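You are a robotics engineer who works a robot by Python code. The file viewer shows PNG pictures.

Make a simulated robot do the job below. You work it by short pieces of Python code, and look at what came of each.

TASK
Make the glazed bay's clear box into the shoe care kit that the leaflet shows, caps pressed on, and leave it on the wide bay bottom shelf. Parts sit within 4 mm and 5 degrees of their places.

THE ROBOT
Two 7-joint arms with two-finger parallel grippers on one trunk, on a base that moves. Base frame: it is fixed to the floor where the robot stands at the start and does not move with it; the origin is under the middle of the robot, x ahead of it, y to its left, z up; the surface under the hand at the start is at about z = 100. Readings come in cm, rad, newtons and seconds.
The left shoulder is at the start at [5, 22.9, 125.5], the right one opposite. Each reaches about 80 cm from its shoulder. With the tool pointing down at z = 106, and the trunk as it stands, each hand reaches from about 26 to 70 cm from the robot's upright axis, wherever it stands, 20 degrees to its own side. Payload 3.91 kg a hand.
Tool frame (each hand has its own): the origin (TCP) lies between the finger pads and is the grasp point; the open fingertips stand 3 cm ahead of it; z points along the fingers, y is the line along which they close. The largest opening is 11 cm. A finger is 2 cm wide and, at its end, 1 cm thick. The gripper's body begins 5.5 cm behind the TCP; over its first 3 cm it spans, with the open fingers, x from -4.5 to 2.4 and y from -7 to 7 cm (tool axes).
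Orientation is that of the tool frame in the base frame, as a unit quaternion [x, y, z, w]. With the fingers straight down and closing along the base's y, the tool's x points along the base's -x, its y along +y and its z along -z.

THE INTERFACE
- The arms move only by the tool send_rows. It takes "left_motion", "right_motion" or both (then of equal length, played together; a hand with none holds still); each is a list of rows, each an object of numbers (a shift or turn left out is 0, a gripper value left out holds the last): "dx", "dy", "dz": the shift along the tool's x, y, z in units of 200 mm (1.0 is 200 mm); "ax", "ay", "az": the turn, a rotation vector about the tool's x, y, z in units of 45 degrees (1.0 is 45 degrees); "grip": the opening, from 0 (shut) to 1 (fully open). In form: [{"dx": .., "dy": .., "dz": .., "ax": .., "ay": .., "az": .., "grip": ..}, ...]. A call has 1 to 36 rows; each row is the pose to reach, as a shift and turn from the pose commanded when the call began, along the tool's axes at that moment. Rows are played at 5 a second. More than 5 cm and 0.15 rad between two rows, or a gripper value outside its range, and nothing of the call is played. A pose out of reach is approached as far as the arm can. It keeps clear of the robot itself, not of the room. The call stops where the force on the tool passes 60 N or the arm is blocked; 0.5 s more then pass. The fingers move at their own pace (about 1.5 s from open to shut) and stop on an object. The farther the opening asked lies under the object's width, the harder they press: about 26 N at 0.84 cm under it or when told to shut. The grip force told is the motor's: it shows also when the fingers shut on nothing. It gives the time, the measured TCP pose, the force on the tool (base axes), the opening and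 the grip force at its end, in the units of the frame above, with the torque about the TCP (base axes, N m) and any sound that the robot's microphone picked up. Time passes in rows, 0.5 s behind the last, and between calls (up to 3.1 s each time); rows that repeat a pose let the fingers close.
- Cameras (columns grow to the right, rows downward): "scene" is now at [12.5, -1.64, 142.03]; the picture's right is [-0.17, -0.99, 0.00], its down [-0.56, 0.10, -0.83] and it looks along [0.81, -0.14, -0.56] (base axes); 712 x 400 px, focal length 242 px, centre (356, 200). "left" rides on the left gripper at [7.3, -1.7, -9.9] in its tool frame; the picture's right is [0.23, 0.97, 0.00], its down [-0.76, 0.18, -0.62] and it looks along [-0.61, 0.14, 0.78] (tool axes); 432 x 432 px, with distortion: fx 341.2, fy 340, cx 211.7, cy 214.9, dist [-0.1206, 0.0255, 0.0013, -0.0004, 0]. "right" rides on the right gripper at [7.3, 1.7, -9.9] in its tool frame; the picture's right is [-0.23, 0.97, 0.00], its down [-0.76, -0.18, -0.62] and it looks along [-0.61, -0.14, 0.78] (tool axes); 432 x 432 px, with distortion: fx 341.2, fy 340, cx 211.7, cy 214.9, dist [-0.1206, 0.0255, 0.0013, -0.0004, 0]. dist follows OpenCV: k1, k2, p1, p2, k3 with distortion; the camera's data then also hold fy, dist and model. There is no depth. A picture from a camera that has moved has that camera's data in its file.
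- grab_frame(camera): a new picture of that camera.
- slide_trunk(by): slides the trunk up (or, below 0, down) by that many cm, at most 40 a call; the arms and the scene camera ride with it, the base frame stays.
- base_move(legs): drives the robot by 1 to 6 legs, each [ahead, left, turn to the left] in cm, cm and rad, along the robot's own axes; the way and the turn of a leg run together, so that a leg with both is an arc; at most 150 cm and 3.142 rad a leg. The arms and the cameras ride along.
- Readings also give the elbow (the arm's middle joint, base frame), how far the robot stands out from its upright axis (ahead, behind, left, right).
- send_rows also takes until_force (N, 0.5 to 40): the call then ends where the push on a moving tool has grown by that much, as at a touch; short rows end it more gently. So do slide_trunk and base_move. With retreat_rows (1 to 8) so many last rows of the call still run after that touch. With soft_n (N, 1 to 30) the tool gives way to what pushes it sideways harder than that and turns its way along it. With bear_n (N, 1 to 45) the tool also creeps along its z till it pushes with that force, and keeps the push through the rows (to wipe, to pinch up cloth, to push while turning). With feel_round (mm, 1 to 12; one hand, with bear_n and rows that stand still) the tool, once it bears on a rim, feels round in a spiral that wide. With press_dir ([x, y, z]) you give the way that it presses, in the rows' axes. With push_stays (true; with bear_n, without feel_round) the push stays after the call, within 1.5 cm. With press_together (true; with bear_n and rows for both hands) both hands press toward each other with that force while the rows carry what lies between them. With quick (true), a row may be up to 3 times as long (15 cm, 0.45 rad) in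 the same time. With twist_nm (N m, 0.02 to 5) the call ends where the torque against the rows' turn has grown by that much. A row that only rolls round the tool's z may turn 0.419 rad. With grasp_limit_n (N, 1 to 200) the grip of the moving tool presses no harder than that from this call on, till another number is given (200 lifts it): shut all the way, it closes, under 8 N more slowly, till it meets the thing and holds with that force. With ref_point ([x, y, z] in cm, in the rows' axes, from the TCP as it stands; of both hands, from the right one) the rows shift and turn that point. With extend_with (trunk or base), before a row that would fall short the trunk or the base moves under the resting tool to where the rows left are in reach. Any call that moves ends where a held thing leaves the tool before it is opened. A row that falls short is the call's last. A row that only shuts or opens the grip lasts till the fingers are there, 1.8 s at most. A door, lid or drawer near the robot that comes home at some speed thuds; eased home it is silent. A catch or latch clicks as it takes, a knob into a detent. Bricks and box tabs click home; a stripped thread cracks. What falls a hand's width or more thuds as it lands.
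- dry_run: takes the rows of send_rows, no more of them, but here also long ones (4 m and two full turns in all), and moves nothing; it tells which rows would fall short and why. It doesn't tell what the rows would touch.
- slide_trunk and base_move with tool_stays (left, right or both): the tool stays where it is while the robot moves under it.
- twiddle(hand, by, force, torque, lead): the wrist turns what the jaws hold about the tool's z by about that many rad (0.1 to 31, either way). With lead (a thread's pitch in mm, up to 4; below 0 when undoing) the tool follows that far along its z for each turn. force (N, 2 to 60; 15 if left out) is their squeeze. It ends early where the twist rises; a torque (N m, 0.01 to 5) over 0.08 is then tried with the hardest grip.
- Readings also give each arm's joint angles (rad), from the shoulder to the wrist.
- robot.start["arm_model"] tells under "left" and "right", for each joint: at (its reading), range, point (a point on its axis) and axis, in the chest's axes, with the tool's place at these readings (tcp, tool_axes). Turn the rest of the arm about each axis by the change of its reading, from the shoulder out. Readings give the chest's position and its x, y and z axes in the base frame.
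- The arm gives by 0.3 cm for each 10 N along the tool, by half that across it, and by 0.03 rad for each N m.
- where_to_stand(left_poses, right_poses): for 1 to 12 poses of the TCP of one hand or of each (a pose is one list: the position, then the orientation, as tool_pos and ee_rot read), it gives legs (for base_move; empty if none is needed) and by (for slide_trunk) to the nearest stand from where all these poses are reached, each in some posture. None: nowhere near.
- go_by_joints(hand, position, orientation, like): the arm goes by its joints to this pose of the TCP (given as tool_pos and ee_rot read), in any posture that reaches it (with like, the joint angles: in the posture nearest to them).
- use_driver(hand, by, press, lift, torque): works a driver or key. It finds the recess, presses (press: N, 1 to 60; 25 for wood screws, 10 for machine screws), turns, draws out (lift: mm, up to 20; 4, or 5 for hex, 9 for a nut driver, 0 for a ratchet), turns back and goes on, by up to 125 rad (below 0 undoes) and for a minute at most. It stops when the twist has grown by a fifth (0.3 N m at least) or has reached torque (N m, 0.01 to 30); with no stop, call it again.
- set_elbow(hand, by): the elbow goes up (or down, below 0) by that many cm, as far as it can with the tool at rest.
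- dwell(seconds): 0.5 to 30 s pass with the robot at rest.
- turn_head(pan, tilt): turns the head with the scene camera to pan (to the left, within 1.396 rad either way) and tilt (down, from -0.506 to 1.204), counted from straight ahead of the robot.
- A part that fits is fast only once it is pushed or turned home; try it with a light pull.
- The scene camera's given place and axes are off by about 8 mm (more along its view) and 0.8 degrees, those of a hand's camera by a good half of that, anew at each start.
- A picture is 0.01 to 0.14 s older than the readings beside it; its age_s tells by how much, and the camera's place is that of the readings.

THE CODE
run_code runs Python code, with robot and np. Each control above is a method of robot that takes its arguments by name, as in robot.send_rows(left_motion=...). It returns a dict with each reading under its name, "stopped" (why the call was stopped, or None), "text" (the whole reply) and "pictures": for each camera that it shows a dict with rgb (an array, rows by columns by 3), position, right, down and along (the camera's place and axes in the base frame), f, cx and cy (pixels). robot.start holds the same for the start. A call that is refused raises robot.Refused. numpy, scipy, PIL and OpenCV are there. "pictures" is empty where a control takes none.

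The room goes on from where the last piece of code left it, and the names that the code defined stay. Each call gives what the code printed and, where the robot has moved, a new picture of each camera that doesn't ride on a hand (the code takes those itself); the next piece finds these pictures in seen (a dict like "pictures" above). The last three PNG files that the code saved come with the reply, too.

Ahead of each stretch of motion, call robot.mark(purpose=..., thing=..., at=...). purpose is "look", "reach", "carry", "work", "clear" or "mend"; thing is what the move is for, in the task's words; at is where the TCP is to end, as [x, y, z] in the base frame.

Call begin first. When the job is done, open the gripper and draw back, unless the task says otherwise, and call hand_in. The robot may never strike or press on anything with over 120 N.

Request:
begin()

```text
The code runs in /workdir/runs/start0.
t: 0.0
left_tool_pos: [41.94, 19.12, 133.71]
left_ee_rot: [0.0, 1.0, 0.0, 0.0]
left_force: [-0.5, 0.5, 0.4]
left_ft_torque: [0.01, 0.02, 0.01]
left_width: 11.01
left_grip_force: 0.0
left_joint angles: [2.135, 0.684, -1.466, 1.567, -1.098, 2.011, -2.128]
left_elbow: [26.46, 41.08, 139.34]
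right_tool_pos: [46.37, -12.71, 127.07]
right_ee_rot: [0.001, 1.0, 0.001, 0.001]
right_force: [0.0, 1.0, -0.1]
right_ft_torque: [-0.02, -0.01, 0.0]
right_width: 10.98
right_grip_force: 0.0
right_joint angles: [1.927, 0.513, -1.417, 1.504, -1.267, 1.906, -2.072]
right_elbow: [31.06, -36.42, 135.49]
trunk travel left (down, up): [-47.5, 2.8]
robot x, y, heading: [0.15, -0.22, -0.004]
stands out: [51.0, 29.5, 47.5, 43.0]
chest position: [0.05, 0.04, 125.39]
chest axes: [[1.0, 0.0, 0.0], [0.0, 1.0, 0.0], [0.0, 0.0, 1.0]]
head pan, tilt: [-0.169, 0.6]
at 0 s; pictures: scene
```

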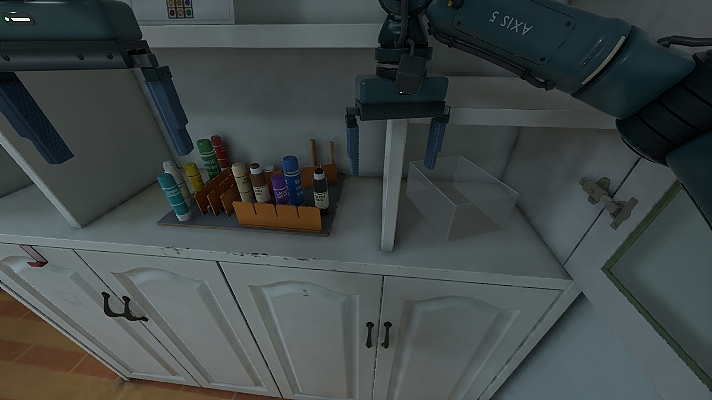

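```python
import numpy as np, cv2, json
from PIL import Image
print(robot.start.keys())
for k,v in robot.start.items():
    if k not in ('pictures',): print(k, v)
def save(p,name,scale=2,crop=None,gamma=1.0):
    im=p['rgb'] if isinstance(p,dict) else p
    if crop: im=im[crop[1]:crop[3],crop[0]:crop[2]]
    im=cv2.resize(im,None,fx=scale,fy=scale,interpolation=cv2.INTER_CUBIC)
    if gamma!=1.0: im=(255*(im/255.)**gamma).astype(np.uint8)
    Image.fromarray(im).save(name)
P={}
for c in ('scene','left','right'):
    r=robot.grab_frame(camera=c)
    P[c]=r['pictures'][c]
    print({k:v for k,v in P[c].items() if k!='rgb'})
save(P['scene'],'s.png',2.5,gamma=0.7);save(P['left'],'l.png',2,gamma=0.7);save(P['right'],'r.png',2,gamma=0.7)
```

```text
dict_keys(['stopped', 'text', 't', 'left_tool_pos', 'left_ee_rot', 'left_force', 'left_ft_torque', 'left_width', 'left_grip_force', 'left_joint angles', 'left_elbow', 'right_tool_pos', 'right_ee_rot', 'right_force', 'right_ft_torque', 'right_width', 'right_grip_force', 'right_joint angles', 'right_elbow', 'trunk travel left (down, up)', 'robot x, y, heading', 'stands out', 'chest position', 'chest axes', 'head pan, tilt', 'pictures', 'arm_model'])
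stopped None
text t: 0.0
left_tool_pos: [41.94, 19.12, 133.71]
left_ee_rot: [0.0, 1.0, 0.0, 0.0]
left_force: [-0.5, 0.5, 0.4]
left_ft_torque: [0.01, 0.02, 0.01]
left_width: 11.01
left_grip_force: 0.0
left_joint angles: [2.135, 0.684, -1.466, 1.567, -1.098, 2.011, -2.128]
left_elbow: [26.46, 41.08, 139.34]
right_tool_pos: [46.37, -12.71, 127.07]
right_ee_rot: [0.001, 1.0, 0.001, 0.001]
right_force: [0.0, 1.0, -0.1]
right_ft_torque: [-0.02, -0.01, 0.0]
right_width: 10.98
right_grip_force: 0.0
right_joint angles: [1.927, 0.513, -1.417, 1.504, -1.267, 1.906, -2.072]
right_elbow: [31.06, -36.42, 135.49]
trunk travel left (down, up): [-47.5, 2.8]
robot x, y, heading: [0.15, -0.22, -0.004]
stands out: [51.0, 29.5, 47.5, 43.0]
chest position: [0.05, 0.04, 125.39]
chest axes: [[1.0, 0.0, 0.0], [0.0, 1.0, 0.0], [0.0, 0.0, 1.0]]
head pan, tilt: [-0.169, 0.6]
t 0.0
left_tool_pos [41.94, 19.12, 133.71]
left_ee_rot [0.0, 1.0, 0.0, 0.0]
left_force [-0.5, 0.5, 0.4]
left_ft_torque [0.01, 0.02, 0.01]
left_width 11.01
left_grip_force 0.0
left_joint angles [2.135, 0.684, -1.466, 1.567, -1.098, 2.011, -2.128]
left_elbow [26.46, 41.08, 139.34]
right_tool_pos [46.37, -12.71, 127.07]
right_ee_rot [0.001, 1.0, 0.001, 0.001]
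right_force [0.0, 1.0, -0.1]
right_ft_torque [-0.02, -0.01, 0.0]
right_width 10.98
right_grip_force 0.0
right_joint angles [1.927, 0.513, -1.417, 1.504, -1.267, 1.906, -2.072]
right_elbow [31.06, -36.42, 135.49]
trunk travel left (down, up) [-47.5, 2.8]
robot x, y, heading [0.15, -0.22, -0.004]
stands out [51.0, 29.5, 47.5, 43.0]
chest position [0.05, 0.04, 125.39]
chest axes [[1.0, 0.0, 0.0], [0.0, 1.0, 0.0], [0.0, 0.0, 1.0]]
head pan, tilt [-0.169, 0.6]
arm_model {'left': {'at': [2.13436, 0.6833, -1.46625, 1.56696, -1.09746, 2.00992, -2.12668], 'range': [[-1.15192, 2.96706], [-0.40143, 2.56563], [-2.56563, 2.56563], [0.03491, 2.51327], [-2.86234, 2.86234], [-2.00713, 2.00713], [-3.00197, 3.00197]], 'point': [[5.0, 16.46, 0.0], [5.0, 22.9, 0.0], [11.1, 28.77, 3.85], [26.27, 40.93, 13.69], [32.17, 34.82, 18.59], [41.91, 19.14, 27.27], [41.91, 19.14, 21.77]], 'axis': [[0.0, -1.0, 0.0], [-0.5342, 0.0, 0.8454], [-0.6556, -0.6314, -0.4142], [0.5869, -0.0809, -0.8056], [-0.4777, 0.7688, -0.4252], [0.8494, 0.5278, 0.0], [0.0, 0.0, 1.0]], 'slides': [False, False, False, False, False, False, False], 'tcp': [41.91, 19.14, 8.27], 'tool_axes': [[-1.0, -0.0001, 0.0], [-0.0001, 1.0, 0.0], [0.0, 0.0, -1.0]]}, 'right': {'at': [1.92632, 0.51295, -1.41773, 1.50517, -1.26746, 1.90625, -2.07171], 'range': [[-1.15192, 2.96706], [-0.40143, 2.56563], [-2.56563, 2.56563], [0.03491, 2.51327], [-2.86234, 2.86234], [-2.00713, 2.00713], [-3.00197, 3.00197]], 'point': [[5.0, -16.46, 0.0], [5.0, -22.9, 0.0], [12.6, -27.46, 2.82], [31.12, -36.39, 10.03], [37.06, -29.54, 13.77], [46.33, -12.67, 20.52], [46.34, -12.66, 15.02]], 'axis': [[0.0, -1.0, 0.0], [0.3482, 0.0, -0.9374], [0.8168, -0.4908, 0.3033], [-0.4142, -0.1328, 0.9004], [0.4543, 0.8271, 0.331], [-0.8764, 0.4816, -0.0005], [0.0013, 0.0014, -1.0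]], 'slides': [False, False, False, False, False, False, False], 'tcp': [46.35, -12.65, 1.52], 'tool_axes': [[-1.0, 0.0015, -0.0013], [0.0015, 1.0, 0.0014], [0.0013, 0.0014, -1.0]]}}
{'position': array([ 12.5 ,  -1.64, 142.03]), 'right': array([-0.1689, -0.9856,  0.    ]), 'down': array([-0.5561,  0.0953, -0.8256]), 'along': array([ 0.8137, -0.1394, -0.5642]), 'f': 241.9, 'cx': 356.0, 'cy': 200.0, 'age_s': 0.056}
{'position': array([ 34.5 ,  17.53, 143.76]), 'right': array([-0.2275,  0.9737,  0.0013]), 'down': array([0.7616, 0.1772, 0.6234]), 'along': array([ 0.6068,  0.1428, -0.7818]), 'f': 341.2, 'cx': 211.7, 'cy': 214.9, 'fy': 340.0, 'dist': array([-0.1206,  0.0255,  0.0013, -0.0004,  0.    ]), 'model': 'radial', 'age_s': 0.036}
{'position': array([ 39.03, -10.98, 136.86]), 'right': array([2.281e-01, 9.736e-01, 4.000e-04]), 'down': array([ 0.7607, -0.1785,  0.624 ]), 'along': array([ 0.6076, -0.1419, -0.7815]), 'f': 341.2, 'cx': 211.7, 'cy': 214.9, 'fy': 340.0, 'dist': array([-0.1206,  0.0255,  0.0013, -0.0004,  0.    ]), 'model': 'radial', 'age_s': 0.037}
at 0 s; pictures: s.png, l.png, r.png
```

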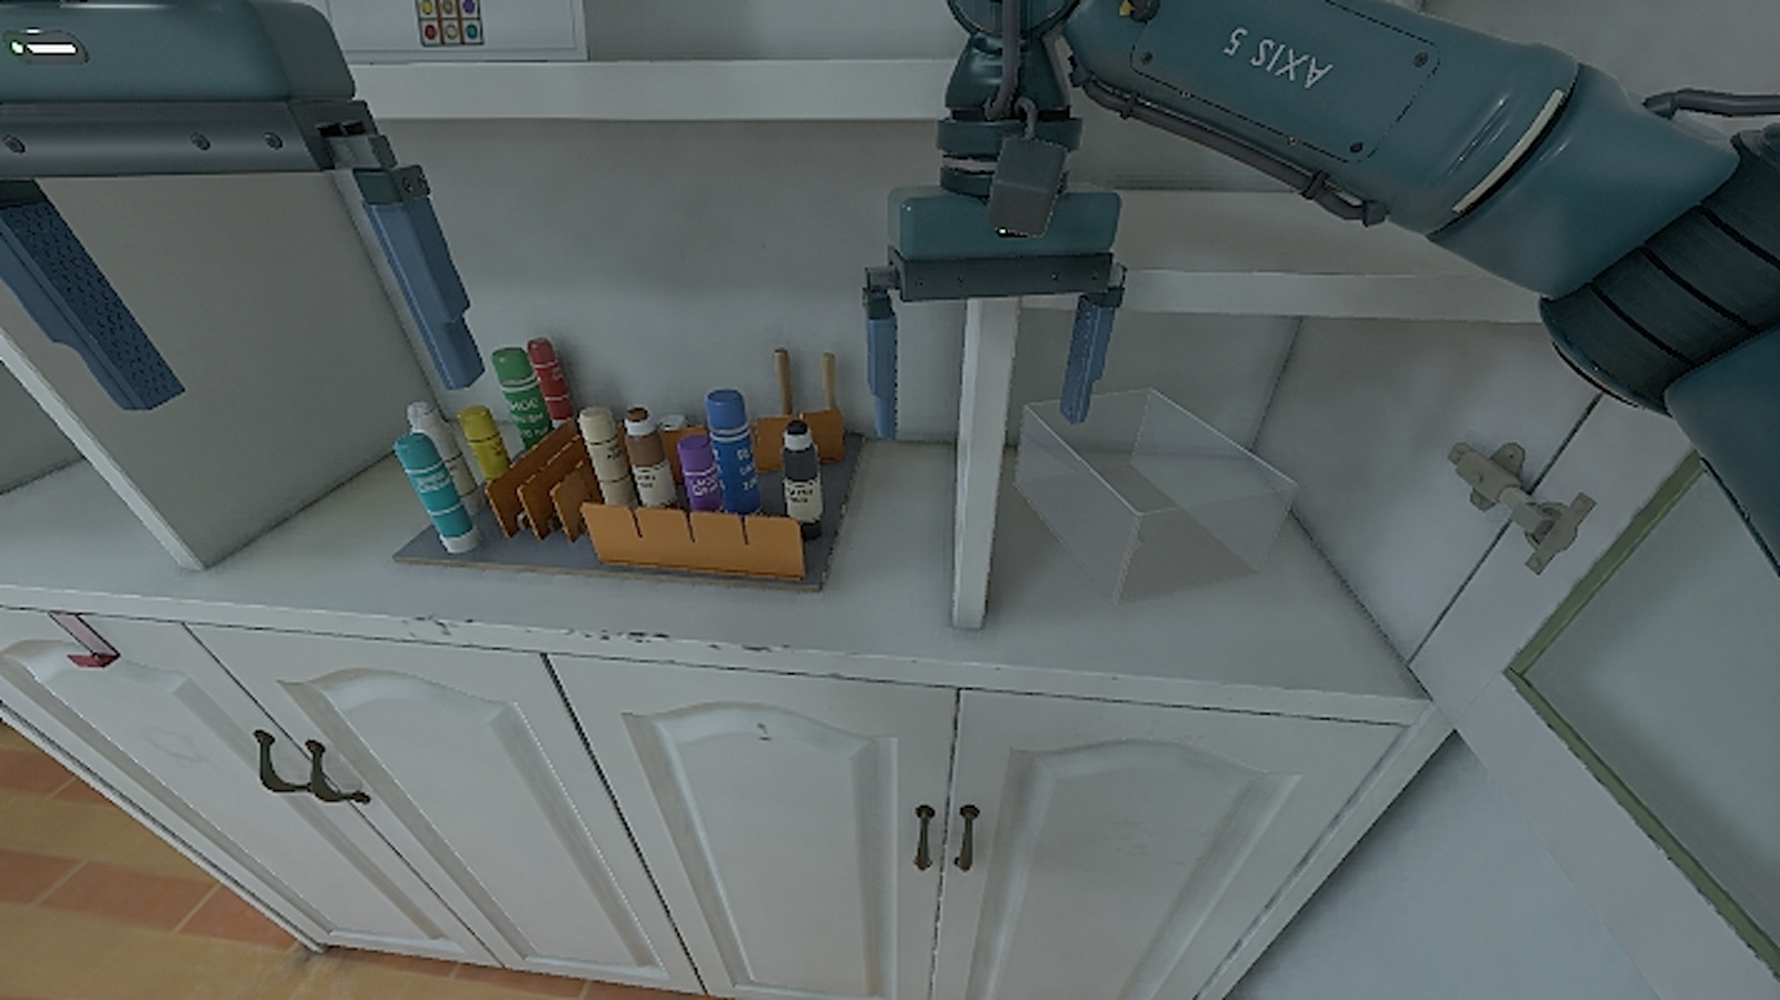

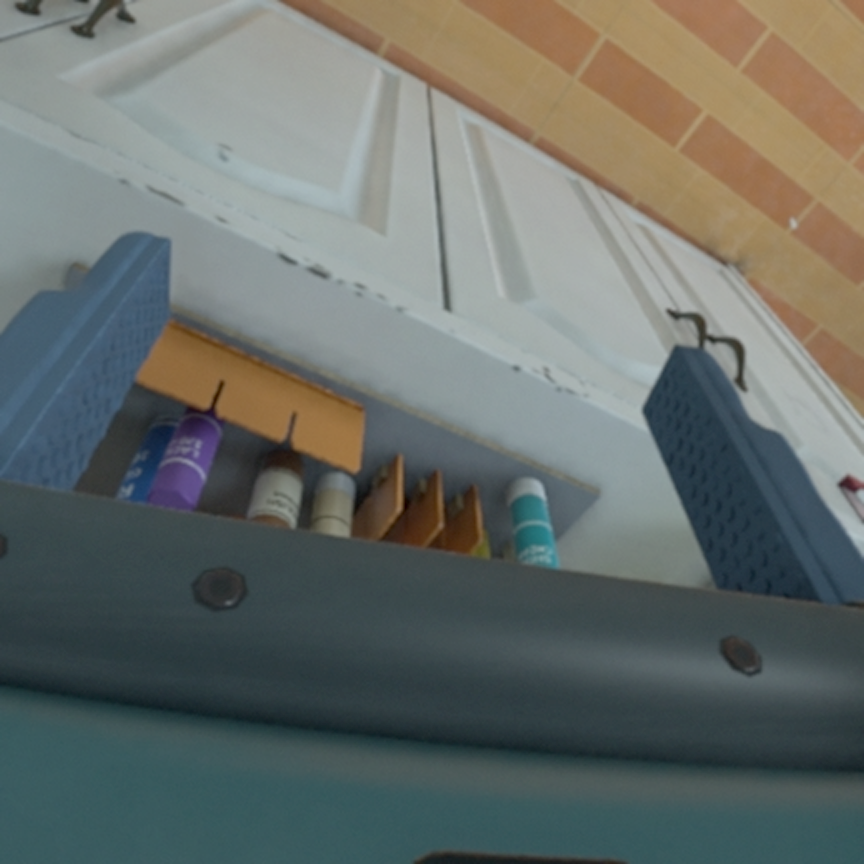

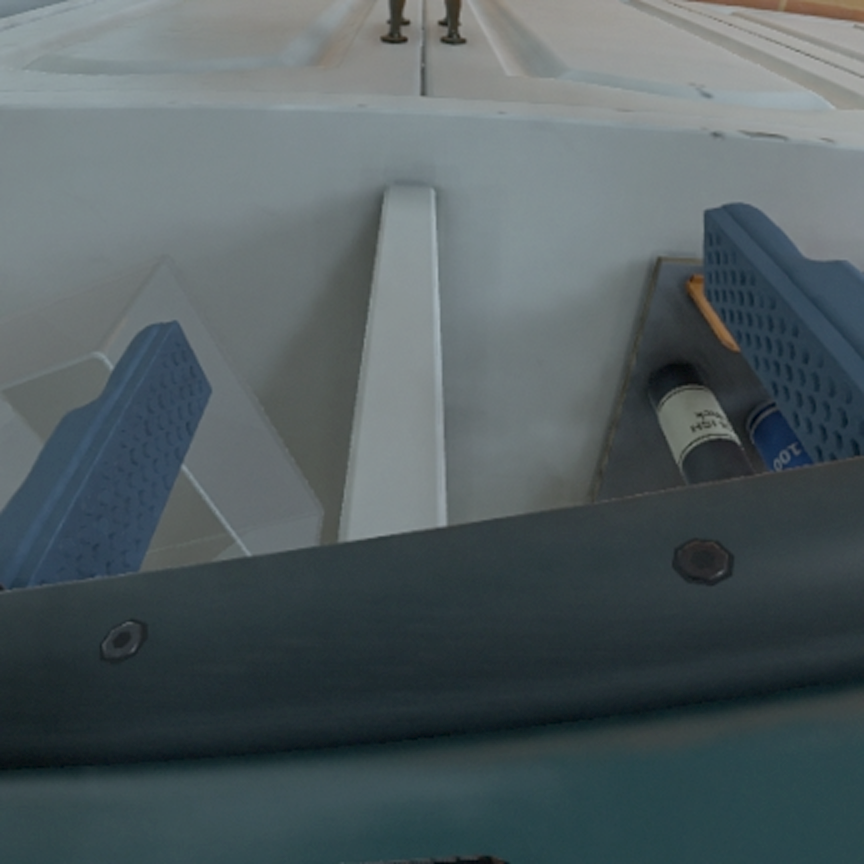

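```python
robot.mark(purpose="look", thing="leaflet", at=[41.9,19.1,133.7])
r=robot.turn_head(pan=0.25,tilt=0.0)
print(r['text'])
p=robot.grab_frame(camera='scene')['pictures']['scene']
P['s_leaf']=p
save(p,'s.png',2.5,gamma=0.7)
```

```text
t: 1.4
left_tool_pos: [41.94, 19.11, 133.71]
left_ee_rot: [0.0, 1.0, 0.0, 0.0]
left_force: [-0.4, -0.3, 0.7]
left_ft_torque: [0.02, 0.02, 0.01]
left_width: 11.01
left_grip_force: 0.1
left_joint angles: [2.135, 0.684, -1.466, 1.567, -1.098, 2.011, -2.128]
left_elbow: [26.46, 41.08, 139.34]
right_tool_pos: [46.37, -12.7, 127.07]
right_ee_rot: [0.001, 1.0, 0.001, 0.001]
right_force: [0.1, -0.3, -0.1]
right_ft_torque: [0.01, 0.04, 0.0]
right_width: 10.98
right_grip_force: 0.1
right_joint angles: [1.927, 0.513, -1.417, 1.504, -1.267, 1.906, -2.072]
right_elbow: [31.06, -36.42, 135.49]
trunk travel left (down, up): [-47.5, 2.8]
robot x, y, heading: [0.15, -0.22, -0.004]
stands out: [51.0, 29.5, 47.5, 43.0]
chest position: [0.05, 0.04, 125.39]
chest axes: [[1.0, 0.0, 0.0], [0.0, 1.0, 0.0], [0.0, 0.0, 1.0]]
head pan, tilt: [0.25, 0.0]
at 1 s; pictures: scene, s.png
```

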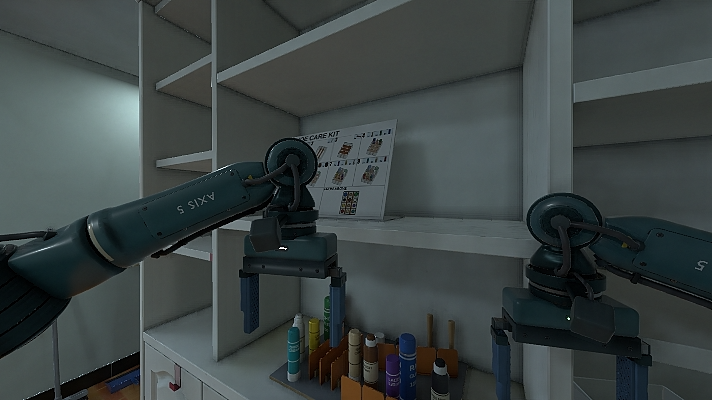

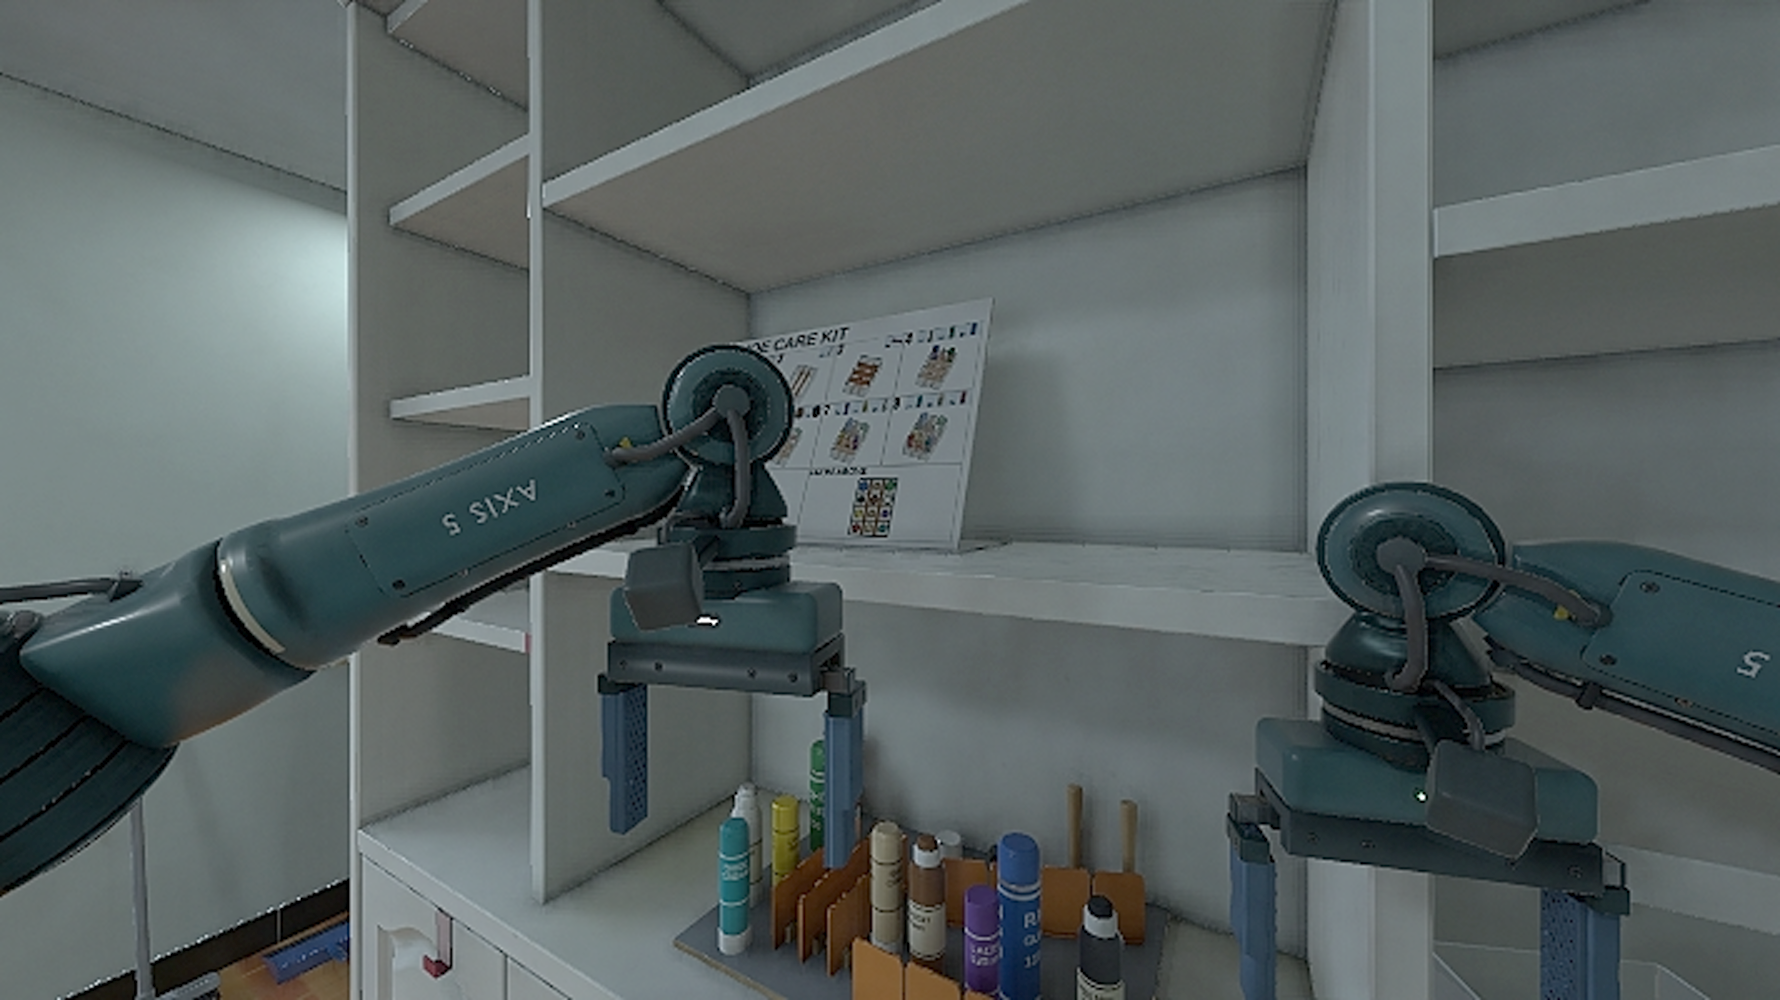

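```python
from scipy.spatial.transform import Rotation as Rot
np.set_printoptions(precision=2,suppress=True,linewidth=150)
def ray(p,u,v):
    if 'dist' in p:
        K=np.array([[p['f'],0,p['cx']],[0,p['fy'],p['cy']],[0,0,1]])
        x,y=cv2.undistortPointsIter(np.array([[[u,v]]],float),K,np.array(p['dist'],float),None,None,(3,50,1e-9))[0,0]
    else:
        x=(u-p['cx'])/p['f'];y=(v-p['cy'])/p['f']
    d=p['along']+x*p['right']+y*p['down']
    return np.array(p['position'],float),d/np.linalg.norm(d)
def onz(p,u,v,z):
    o,d=ray(p,u,v);return o+d*(z-o[2])/d[2]
def onplane(p,u,v,p0,n):
    o,d=ray(p,u,v);return o+d*np.dot(np.array(p0)-o,n)/np.dot(d,n)
def proj(p,X):
    X=np.atleast_2d(np.array(X,float))-p['position']
    z=X@p['along'];x=X@p['right']/z;y=X@p['down']/z
    if 'dist' in p:
        k1,k2,p1,p2,k3=p['dist'];r2=x*x+y*y;f=1+k1*r2+k2*r2**2+k3*r2**3
        xd=x*f+2*p1*x*y+p2*(r2+2*x*x);yd=y*f+p1*(r2+2*y*y)+2*p2*x*y
        return np.stack([p['cx']+p['f']*xd,p['cy']+p['fy']*yd],-1)
    return np.stack([p['cx']+p['f']*x,p['cy']+p['f']*y],-1)
def tri(obs):
    A=np.zeros((3,3));b=np.zeros(3)
    for p,u,v in obs:
        o,d=ray(p,u,v);M=np.eye(3)-np.outer(d,d);A+=M;b+=M@o
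    X=np.linalg.solve(A,b)
    return X,[float(np.linalg.norm(proj(p,X)[0]-[u,v])) for p,u,v in obs]
s=P['scene']
def S(u,v,k=2.5): return ((u+.5)/k-.5,(v+.5)/k-.5)
pts={'edgeL':(0,585),'edgeM':(545,632),'edgeM2':(960,665),'edgeR':(1430,700),'partL':(203,570),'partR_l':(953,628),'partR_r':(984,630),
'matFL':(394,558),'matFR':(822,587),'matBR':(862,437),'backR':(950,443),'boxF':(1117,600),'boxR':(1257,570),'boxL':(1016,483),'boxB':(1132,460),'sideR':(1408,663),'backL':(400,452)}
for k,v in pts.items(): print(k,onz(s,*S(*v),100))
# triangulate with the hand cameras
print('partR base',tri([(s,*S(968,629)),(P['right'],*S(410,183,2))]))
print('mat FR',tri([(s,*S(822,587)),(P['right'],*S(658,259,2))]))
print('mat FL',tri([(s,*S(394,558)),(P['left'],*S(600,490,2))]))
print('box F',tri([(s,*S(1117,600)),(P['right'],*S(165,258,2))]))
```

```text
edgeL [ 73.45  80.39 100.  ]
edgeM [ 57.14  23.51 100.  ]
edgeM2 [ 46.79 -13.71 100.  ]
edgeR [ 36.62 -51.24 100.  ]
partL [ 72.61  61.68 100.  ]
partR_l [ 51.19 -14.22 100.  ]
partR_r [ 50.45 -17.02 100.  ]
matFL [ 71.37  42.8  100.  ]
matFR [ 58.95  -2.49 100.  ]
matBR [ 90.04 -10.68 100.  ]
backR [ 86.13 -22.86 100.  ]
boxF [ 52.1  -31.22 100.  ]
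boxR [ 53.83 -47.92 100.  ]
boxL [ 74.38 -28.6  100.  ]
boxB [ 77.28 -46.19 100.  ]
sideR [ 40.32 -52.82 100.  ]
backL [ 96.58  53.49 100.  ]
partR base (array([ 50.28, -14.85, 100.81]), [2.1656659268377316, 4.604118998709728])
mat FR (array([ 57.  ,  -2.18, 102.01]), [1.3479691882940696, 2.9732115941722776])
mat FL (array([ 71.1 ,  42.32, 100.33]), [1.0074127488287559, 1.2560931998237943])
box F (array([ 51.06, -29.69, 101.08]), [2.9966693903117116, 6.106970954436227])
at 1 s; pictures: none, as the robot has not moved
```

```python
th=np.radians(-15.6)
U=np.array([np.cos(th),np.sin(th),0]);V=np.array([-np.sin(th),np.cos(th),0]);Zv=np.array([0,0,1.])
O=np.array([51.2,-14.2,0])
def cab(X): X=np.array(X)-O;return np.array([X@U,X@V,X[2]])
def base(c): return O+c[0]*U+c[1]*V+c[2]*Zv
for k,v in pts.items(): print(k,cab(onz(s,*S(*v),100)))
s2=P['s_leaf']
print({k:v for k,v in s2.items() if k!='rgb'})
for k,v in {'leafBR':((587,60),(958,550)),'partL':((203,570),(542,903)),'matFL':((394,558),(674,941)),'brush1':((781,350),(1074,787)),'brush2':((828,354),(1128,802)),'blue':((725,395),(1018,838)),'black':((796,424),(1100,900))}.items():
    X,e=tri([(s,*S(*v[0])),(s2,*S(*v[1]))]);print(k,cab(X),e)
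for u0 in (0,2,4):
  for k,(p,v) in {'shelf under':(s,(600,119)),'shelf top':(s,(600,62)),'shelf under2':(s2,(1300,643)),'shelf top2':(s2,(1300,592)),'sh2 under':(s2,(545,207)),'glz top':(s,(1300,275)),'glz und':(s,(1300,317))}.items():
    print(u0,k,cab(onplane(p,*S(*v),base([u0,0,0]),U)))
for k,v in {'shelf back':(1305,552),'back top':(1305,167),'back topL':(750,293)}.items():
    print(k,cab(onplane(s2,*S(*v),base([36.5,0,0]),U)))
save(s2,'s.png',8,crop=(280,105,420,235),gamma=0.7)
save(s,'s2.png',7,crop=(140,120,360,250),gamma=0.7)
```

```text
edgeL [ -4.    97.09 100.  ]
edgeM [ -4.42  37.92 100.  ]
edgeM2 [ -4.38  -0.71 100.  ]
edgeR [ -4.08 -39.6  100.  ]
partL [  0.22  78.84 100.  ]
partR_l [ -0.    -0.02 100.  ]
partR_r [  0.04  -2.92 100.  ]
matFL [  4.1   60.33 100.  ]
matFR [  4.31  13.36 100.  ]
matBR [ 36.46  13.84 100.  ]
backR [ 35.97   1.05 100.  ]
boxF [  5.45 -16.15 100.  ]
boxR [ 11.6  -31.77 100.  ]
boxL [ 26.2   -7.63 100.  ]
boxB [ 33.72 -23.79 100.  ]
sideR [ -0.09 -40.13 100.  ]
backL [ 25.51  77.4  100.  ]
{'position': array([ 12.67,   2.48, 148.12]), 'right': array([ 0.25, -0.97,  0.  ]), 'down': array([-0., -0., -1.]), 'along': array([ 0.97,  0.25, -0.  ]), 'f': 241.9, 'cx': 356.0, 'cy': 200.0, 'age_s': 0.053}
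leafBR [  7.99  27.44 143.64] [0.5983823552982239, 0.45804181309556685]
partL [ -2.75  72.98 103.22] [0.6669696079127817, 0.6273819445599031]
matFL [ -0.34  54.38 104.27] [0.37637576998293365, 0.4134727400536962]
brush1 [ 25.12  21.19 117.02] [0.01743154179209626, 0.02553004684274212]
brush2 [ 25.05  15.68 116.8 ] [0.06418685264865608, 0.07893605137245745]
blue [ 11.2   22.97 117.68] [0.3867246030359802, 0.4284641241815485]
black [  6.9   15.05 117.18] [0.4161469034790749, 0.4973087408827903]
0 shelf under [  0.    23.32 140.48]
0 shelf top [ -0.    22.54 143.23]
0 shelf under2 [ -0.     2.67 139.97]
0 shelf top2 [ -0.     2.67 142.88]
0 sh2 under [  0.    76.81 182.79]
0 glz top [  0.   -19.27 132.57]
0 glz und [ -0.   -20.19 130.02]
2 shelf under [  2.    24.38 140.4 ]
2 shelf top [  2.    23.56 143.29]
2 shelf under2 [  2.     2.53 139.57]
2 shelf top2 [  2.     2.53 142.63]
2 sh2 under [  2.    80.23 184.46]
2 glz top [  2.  -20.3 132.1]
2 glz und [  2.   -21.27 129.43]
4 shelf under [  4.    25.45 140.32]
4 shelf top [  4.    24.59 143.35]
4 shelf under2 [  4.     2.38 139.18]
4 shelf top2 [  4.     2.38 142.38]
4 sh2 under [  4.    83.64 186.12]
4 glz top [  4.   -21.33 131.64]
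4 glz und [  4.   -22.34 128.84]
shelf back [ 36.5   -0.43 142.59]
back top [ 36.5   -0.41 183.72]
back topL [ 36.5   78.59 183.77]
at 1 s; pictures: s.png, s2.png
```

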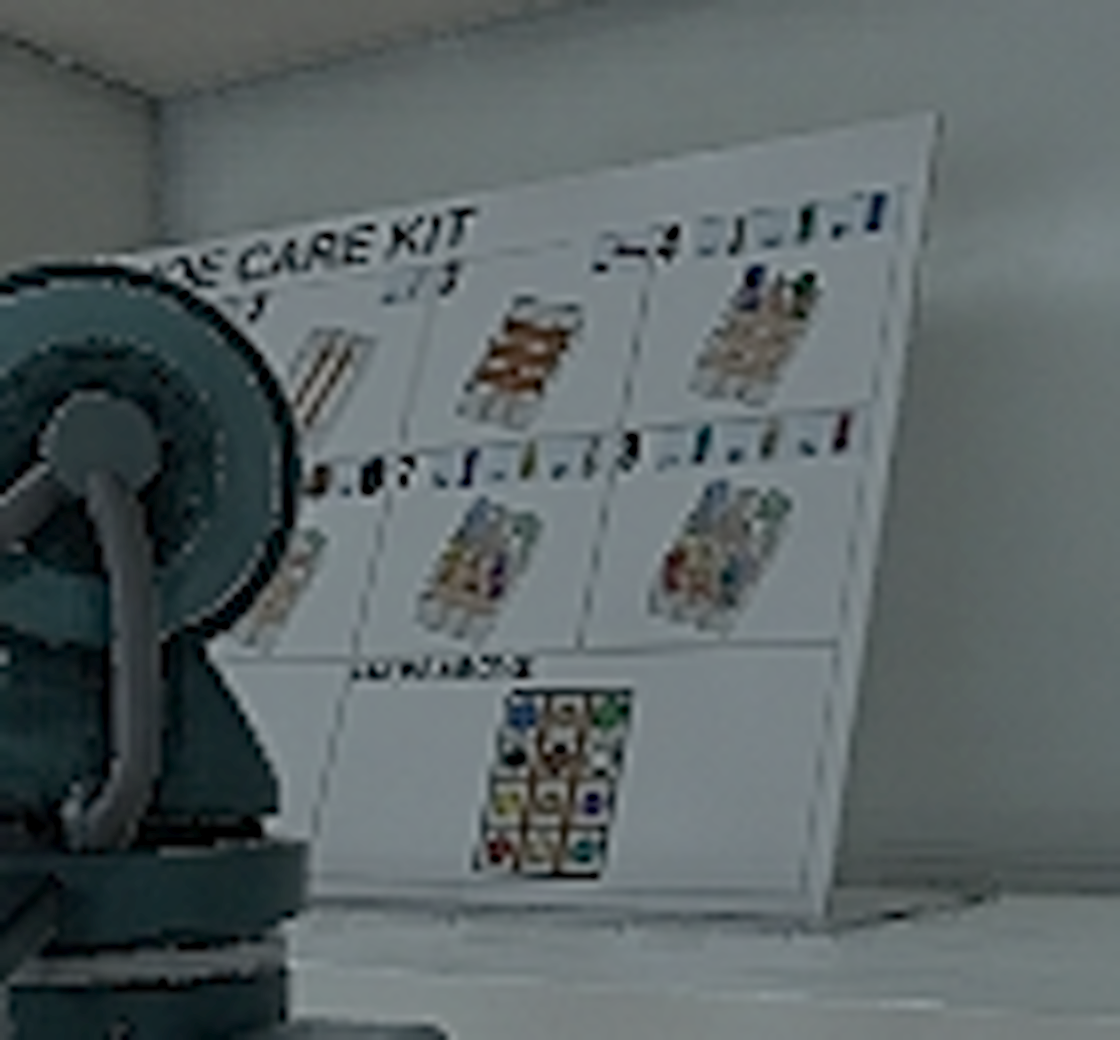

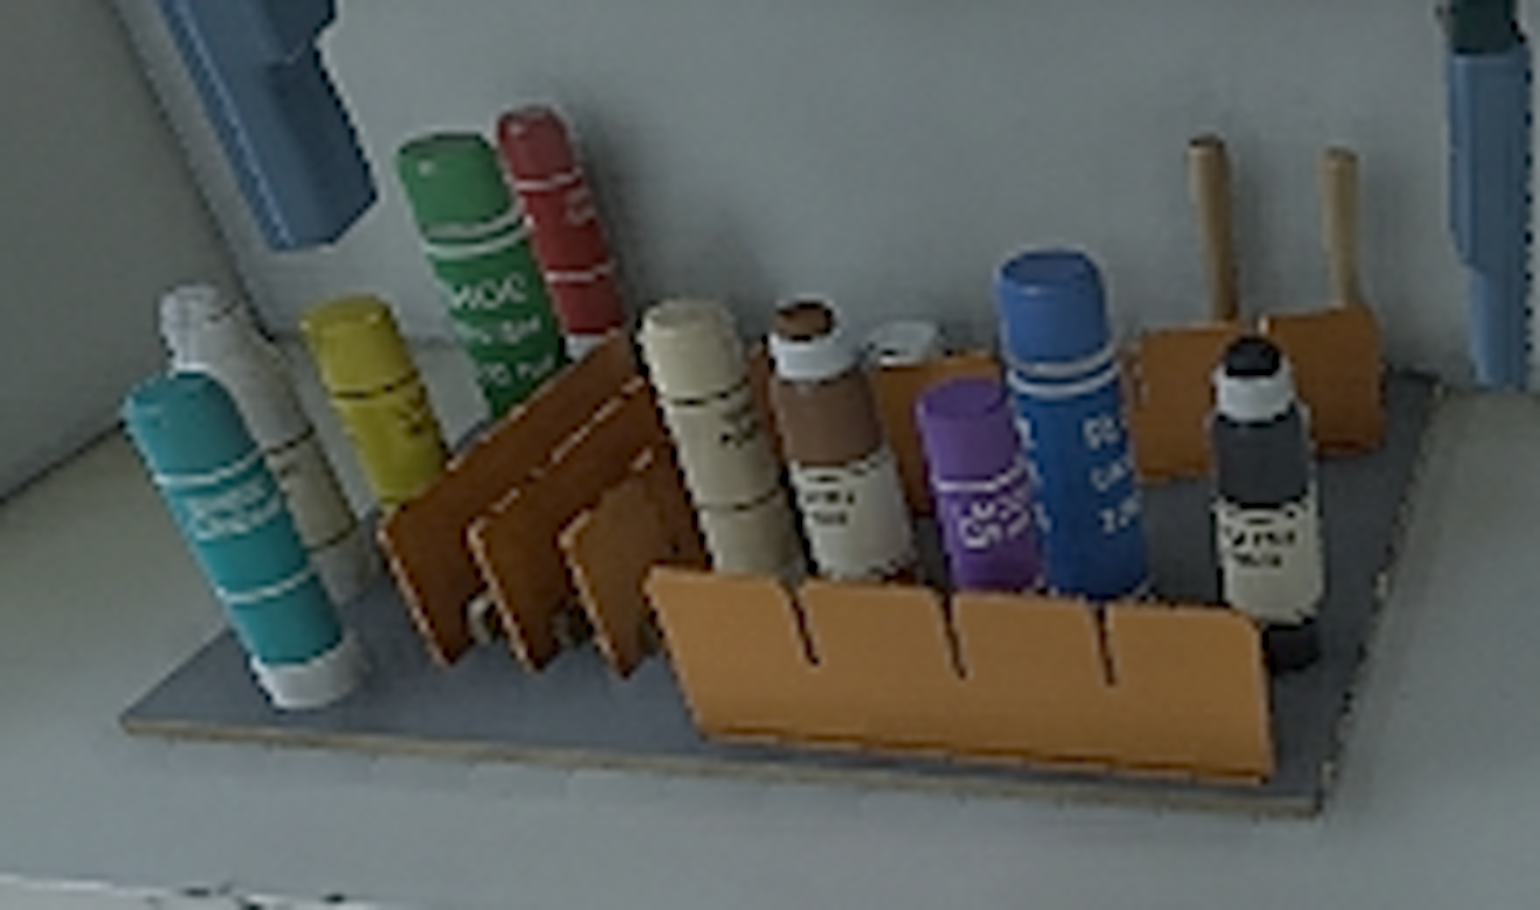

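```python
AM=robot.start['arm_model']
ST=dict(robot.start)
def upd(r):
    global ST
    for k,v in r.items():
        if k not in('pictures','text'): ST[k]=v
    return r
def fk(h,q,chest=None):
    m=AM[h];R=np.eye(3);t=np.zeros(3);pts=[]
    for i in range(7):
        p=R@np.array(m['point'][i])+t;a=R@np.array(m['axis'][i]);a/=np.linalg.norm(a);pts.append(p)
        Ri=Rot.from_rotvec(a*(q[i]-m['at'][i])).as_matrix()
        R=Ri@R;t=Ri@(t-p)+p
    tcp=R@np.array(m['tcp'])+t;Rt=R@np.array(m['tool_axes']).T
    pts=np.array(pts)
    if chest is not None:
        c,Rc=chest;return Rc@tcp+c,Rc@Rt,pts@Rc.T+c
    return tcp,Rt,pts
def chest(): return np.array(ST['chest position']),np.array(ST['chest axes']).T
from scipy.optimize import least_squares
def ik(h,pos,R,q0,ch,w=0.02,elbow=None):
    rg=np.array(AM[h]['range'])
    def f(q):
        t,Rt,pp=fk(h,q,ch)
        e=[t-pos,20*Rot.from_matrix(Rt@R.T).as_rotvec(),w*(q-q0)]
        if elbow is not None: e.append([0.05*(pp[3][2]-elbow)])
        return np.concatenate(e)
    s_=least_squares(f,np.clip(q0,rg[:,0]+1e-3,rg[:,1]-1e-3),bounds=(rg[:,0],rg[:,1]))
    return s_.x,np.linalg.norm(s_.fun[:6])
def toolR(pitch,yaw=0,roll=0,camup=True):
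    # pitch: degrees below level; yaw: degrees left of the cabinet's inward axis
    y_=np.radians(yaw);p_=np.radians(pitch)
    f=np.cos(y_)*U+np.sin(y_)*V
    z=np.cos(p_)*f-np.sin(p_)*Zv; x=np.sin(p_)*f+np.cos(p_)*Zv
    if not camup: x=-x
    R=np.stack([x,np.cross(z,x),z],1)
    return R@Rot.from_rotvec([0,0,np.radians(roll)]).as_matrix()
def pose(h): return np.array(ST[h+'_tool_pos'],float),Rot.from_quat(ST[h+'_ee_rot']).as_matrix()
print(fk('left',ST['left_joint angles'],chest())[0],fk('right',ST['right_joint angles'],chest())[0])
Rc=np.stack([U,V,Zv],1)
rng=np.random.default_rng(0)
for h,sg in(('left',1),('right',-1)):
  rg=np.array(AM[h]['range'])
  for camup in (True,False):
    for tgt,pit in(([45,sg*15,122],30),([70,sg*5,112],30)):
        ch=(base([-45,0,125.4]),Rc)
        pos=base([-45+tgt[0],tgt[1],tgt[2]])
        for el in (105,120,135):
            sols=[]
            for k in range(12):
                q,e=ik(h,pos,toolR(pit,0,0,camup),rng.uniform(rg[:,0],rg[:,1]),ch,w=0.001,elbow=el)
                if e<0.05 and not any(np.abs(q-s_).max()<0.2 for s_ in sols): sols.append(q)
            for q in sols:
                if q[2]<0.5 and np.abs(q[4])<2.6: print(h,camup,tgt,el,q,cab(fk(h,q,ch)[2][3]))
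```

```text
[ 41.95  19.22 133.69] [ 46.42 -12.61 126.97]
left True [45, 15, 122] 120 [ 1.3   0.75 -1.03  2.41  0.61 -1.81 -1.88] [-16.75  42.78 120.  ]
left True [45, 15, 122] 120 [ 1.3   0.75 -1.03  2.41 -2.53  1.81  1.26] [-16.75  42.78 120.  ]
left True [45, 15, 122] 135 [ 2.04  0.84 -1.79  2.41 -2.32  1.45  1.66] [-20.    44.65 135.  ]
left True [70, 5, 112] 105 [ 0.85 -0.27 -0.23  1.25 -0.34 -1.13 -2.81] [-16.32  14.17 107.29]
left True [70, 5, 112] 120 [ 1.38  0.25 -1.39  1.25  0.42 -1.1  -1.96] [ -9.96  28.65 120.  ]
left True [70, 5, 112] 135 [ 1.93  0.08 -2.34  1.25 -2.25  0.73  1.77] [-10.48  23.97 135.  ]
left False [45, 15, 122] 105 [ 0.57 -0.4  -0.18  2.41 -0.47 -1.93 -0.19] [-23.06  10.46 102.53]
left False [45, 15, 122] 120 [ 1.3   0.75 -1.03  2.41  0.61 -1.81  1.26] [-16.75  42.78 120.  ]
left False [45, 15, 122] 120 [ 1.3   0.75 -1.03  2.41 -2.53  1.81 -1.88] [-16.75  42.78 120.  ]
left False [45, 15, 122] 120 [ 0.57 -0.4  -0.18  2.41 -0.47 -1.93 -0.19] [-23.    10.46 102.58]
left False [45, 15, 122] 135 [ 2.04  0.84 -1.79  2.41 -2.32  1.45 -1.48] [-20.    44.65 135.  ]
left False [45, 15, 122] 135 [ 2.04  0.84 -1.79  2.41  0.82 -1.46  1.66] [-20.01  44.65 135.  ]
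left False [70, 5, 112] 105 [ 0.85 -0.27 -0.23  1.25 -0.34 -1.13  0.33] [-16.32  14.17 107.29]
left False [70, 5, 112] 120 [ 0.84 -0.4  -0.05  1.24 -0.46 -1.08  0.19] [-17.53  10.71 107.76]
left False [70, 5, 112] 120 [ 1.38  0.25 -1.39  1.25  0.42 -1.1   1.18] [ -9.96  28.65 120.  ]
left False [70, 5, 112] 135 [ 1.93  0.08 -2.34  1.25 -2.25  0.73 -1.37] [-10.48  23.97 135.  ]
left False [70, 5, 112] 135 [ 1.93  0.08 -2.34  1.25  0.9  -0.73  1.77] [-10.48  23.97 135.  ]
right True [45, -15, 122] 105 [ 0.57 -0.4  -0.18  2.41 -0.47 -1.93  2.95] [-23.06 -10.45 102.53]
right True [45, -15, 122] 120 [ 1.3   0.75 -1.03  2.41 -2.53  1.81  1.26] [-16.76 -42.79 120.  ]
right True [45, -15, 122] 135 [ 2.04  0.84 -1.79  2.41  0.82 -1.45 -1.48] [-20.01 -44.65 135.  ]
right True [70, -5, 112] 105 [ 0.85 -0.27 -0.23  1.25 -0.34 -1.13 -2.81] [-16.33 -14.18 107.28]
right True [70, -5, 112] 135 [ 1.93  0.08 -2.34  1.25  0.9  -0.73 -1.37] [-10.48 -23.97 135.  ]
right True [70, -5, 112] 135 [ 1.93  0.08 -2.34  1.25 -2.25  0.73  1.77] [-10.48 -23.98 135.  ]
right False [45, -15, 122] 105 [ 0.57 -0.4  -0.18  2.41 -0.47 -1.93 -0.19] [-23.05 -10.45 102.54]
right False [45, -15, 122] 120 [ 1.3   0.75 -1.03  2.41  0.61 -1.81  1.26] [-16.74 -42.76 120.  ]
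right False [45, -15, 122] 120 [ 0.57 -0.4  -0.18  2.41 -0.47 -1.93 -0.19] [-22.99 -10.46 102.58]
right False [45, -15, 122] 135 [ 2.04  0.84 -1.79  2.41  0.82 -1.46  1.66] [-20.   -44.64 135.  ]
right False [45, -15, 122] 135 [ 2.04  0.84 -1.79  2.41 -2.32  1.45 -1.48] [-20.   -44.65 135.  ]
right False [70, -5, 112] 105 [ 0.85 -0.27 -0.23  1.24 -0.34 -1.13  0.33] [-16.32 -14.16 107.3 ]
right False [70, -5, 112] 120 [ 1.38  0.25 -1.39  1.24  0.42 -1.1   1.18] [ -9.95 -28.64 120.  ]
right False [70, -5, 112] 120 [ 0.84 -0.4  -0.05  1.24 -0.46 -1.08  0.19] [-17.52 -10.71 107.77]
right False [70, -5, 112] 135 [ 1.93  0.08 -2.34  1.24  0.9  -0.73  1.77] [-10.48 -23.96 135.  ]
right False [70, -5, 112] 135 [ 1.93  0.08 -2.34  1.25 -2.25  0.73 -1.37] [-10.48 -23.97 135.  ]
at 1 s; pictures: none, as the robot has not moved
```

```python
def leg_to(u,v,hd=th):
    x,y,h0=ST['robot x, y, heading']
    T=base([u,v,0])[:2]-[x,y]
    c,s_=np.cos(h0),np.sin(h0);d=np.array([c*T[0]+s_*T[1],-s_*T[0]+c*T[1]]);a=hd-h0
    if abs(a)>1e-3:
        M=np.array([[np.sin(a)/a,-(1-np.cos(a))/a],[(1-np.cos(a))/a,np.sin(a)/a]]);d=np.linalg.solve(M,d)
    return [float(d[0]),float(d[1]),float(a)]
def brief(r,hs=('left','right')):
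    upd(r)
    print('t',r.get('t'),'stopped:',r.get('stopped'))
    for h in hs:
        if h+'_tool_pos' in r:
            p,R=pose(h);z=R[:,2]
            print(' ',h,cab(p),'pitch %.1f yaw %.1f'%(np.degrees(-np.arcsin(z[2])),np.degrees(np.arctan2(z@V,z@U))),'w',r[h+'_width'],'gf',r[h+'_grip_force'],'F(uvz)',np.array(r[h+'_force'])@Rc,'T',np.array(r[h+'_ft_torque'])@Rc,'q',r[h+'_joint angles'],'elb',cab(r[h+'_elbow']))
    known=('t:','left_','right_','trunk travel','robot x','stands out','chest','head pan')
    for l in r['text'].split('\n'):
        if not l.startswith(known): print('  >',l)
def snap(c):
    r=robot.grab_frame(camera=c);return r['pictures'][c]
L=leg_to(-55,22);print(L)
robot.mark(purpose="look", thing="leaflet and kit parts", at=list(base([-13,41,133.7])))
r=robot.base_move(legs=[L]);brief(r);print(ST['robot x, y, heading'],cab(ST['chest position']))
P['s3']=snap('scene');P['l3']=snap('left');P['r3']=snap('right')
save(P['s3'],'s.png',2.5,gamma=0.7);save(P['l3'],'l.png',2,gamma=0.7);save(P['r3'],'r.png',2,gamma=0.7)
```

```text
[0.9276929479137171, 22.407462153759134, -0.2682713633111154]
t 4.3 stopped: None
  left [-13.49  41.3  133.77] pitch 89.9 yaw -82.1 w 11.01 gf 0.0 F(uvz) [-0.82 -1.16  0.2 ] T [-0.01 -0.01  0.01] q [2.135, 0.684, -1.466, 1.567, -1.098, 2.011, -2.126] elb [-29.48  62.83 139.11]
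  right [ -8.81   9.48 126.98] pitch 89.8 yaw 52.9 w 10.98 gf 0.0 F(uvz) [-0.35  0.52  0.  ] T [-0.02  0.01  0.  ] q [1.927, 0.513, -1.417, 1.504, -1.267, 1.906, -2.072] elb [-24.18 -14.35 135.56]
[3.83, 22.09, -0.268] [-55.42  21.9  125.5 ]
at 4 s; pictures: scene, s.png, l.png, r.png
```

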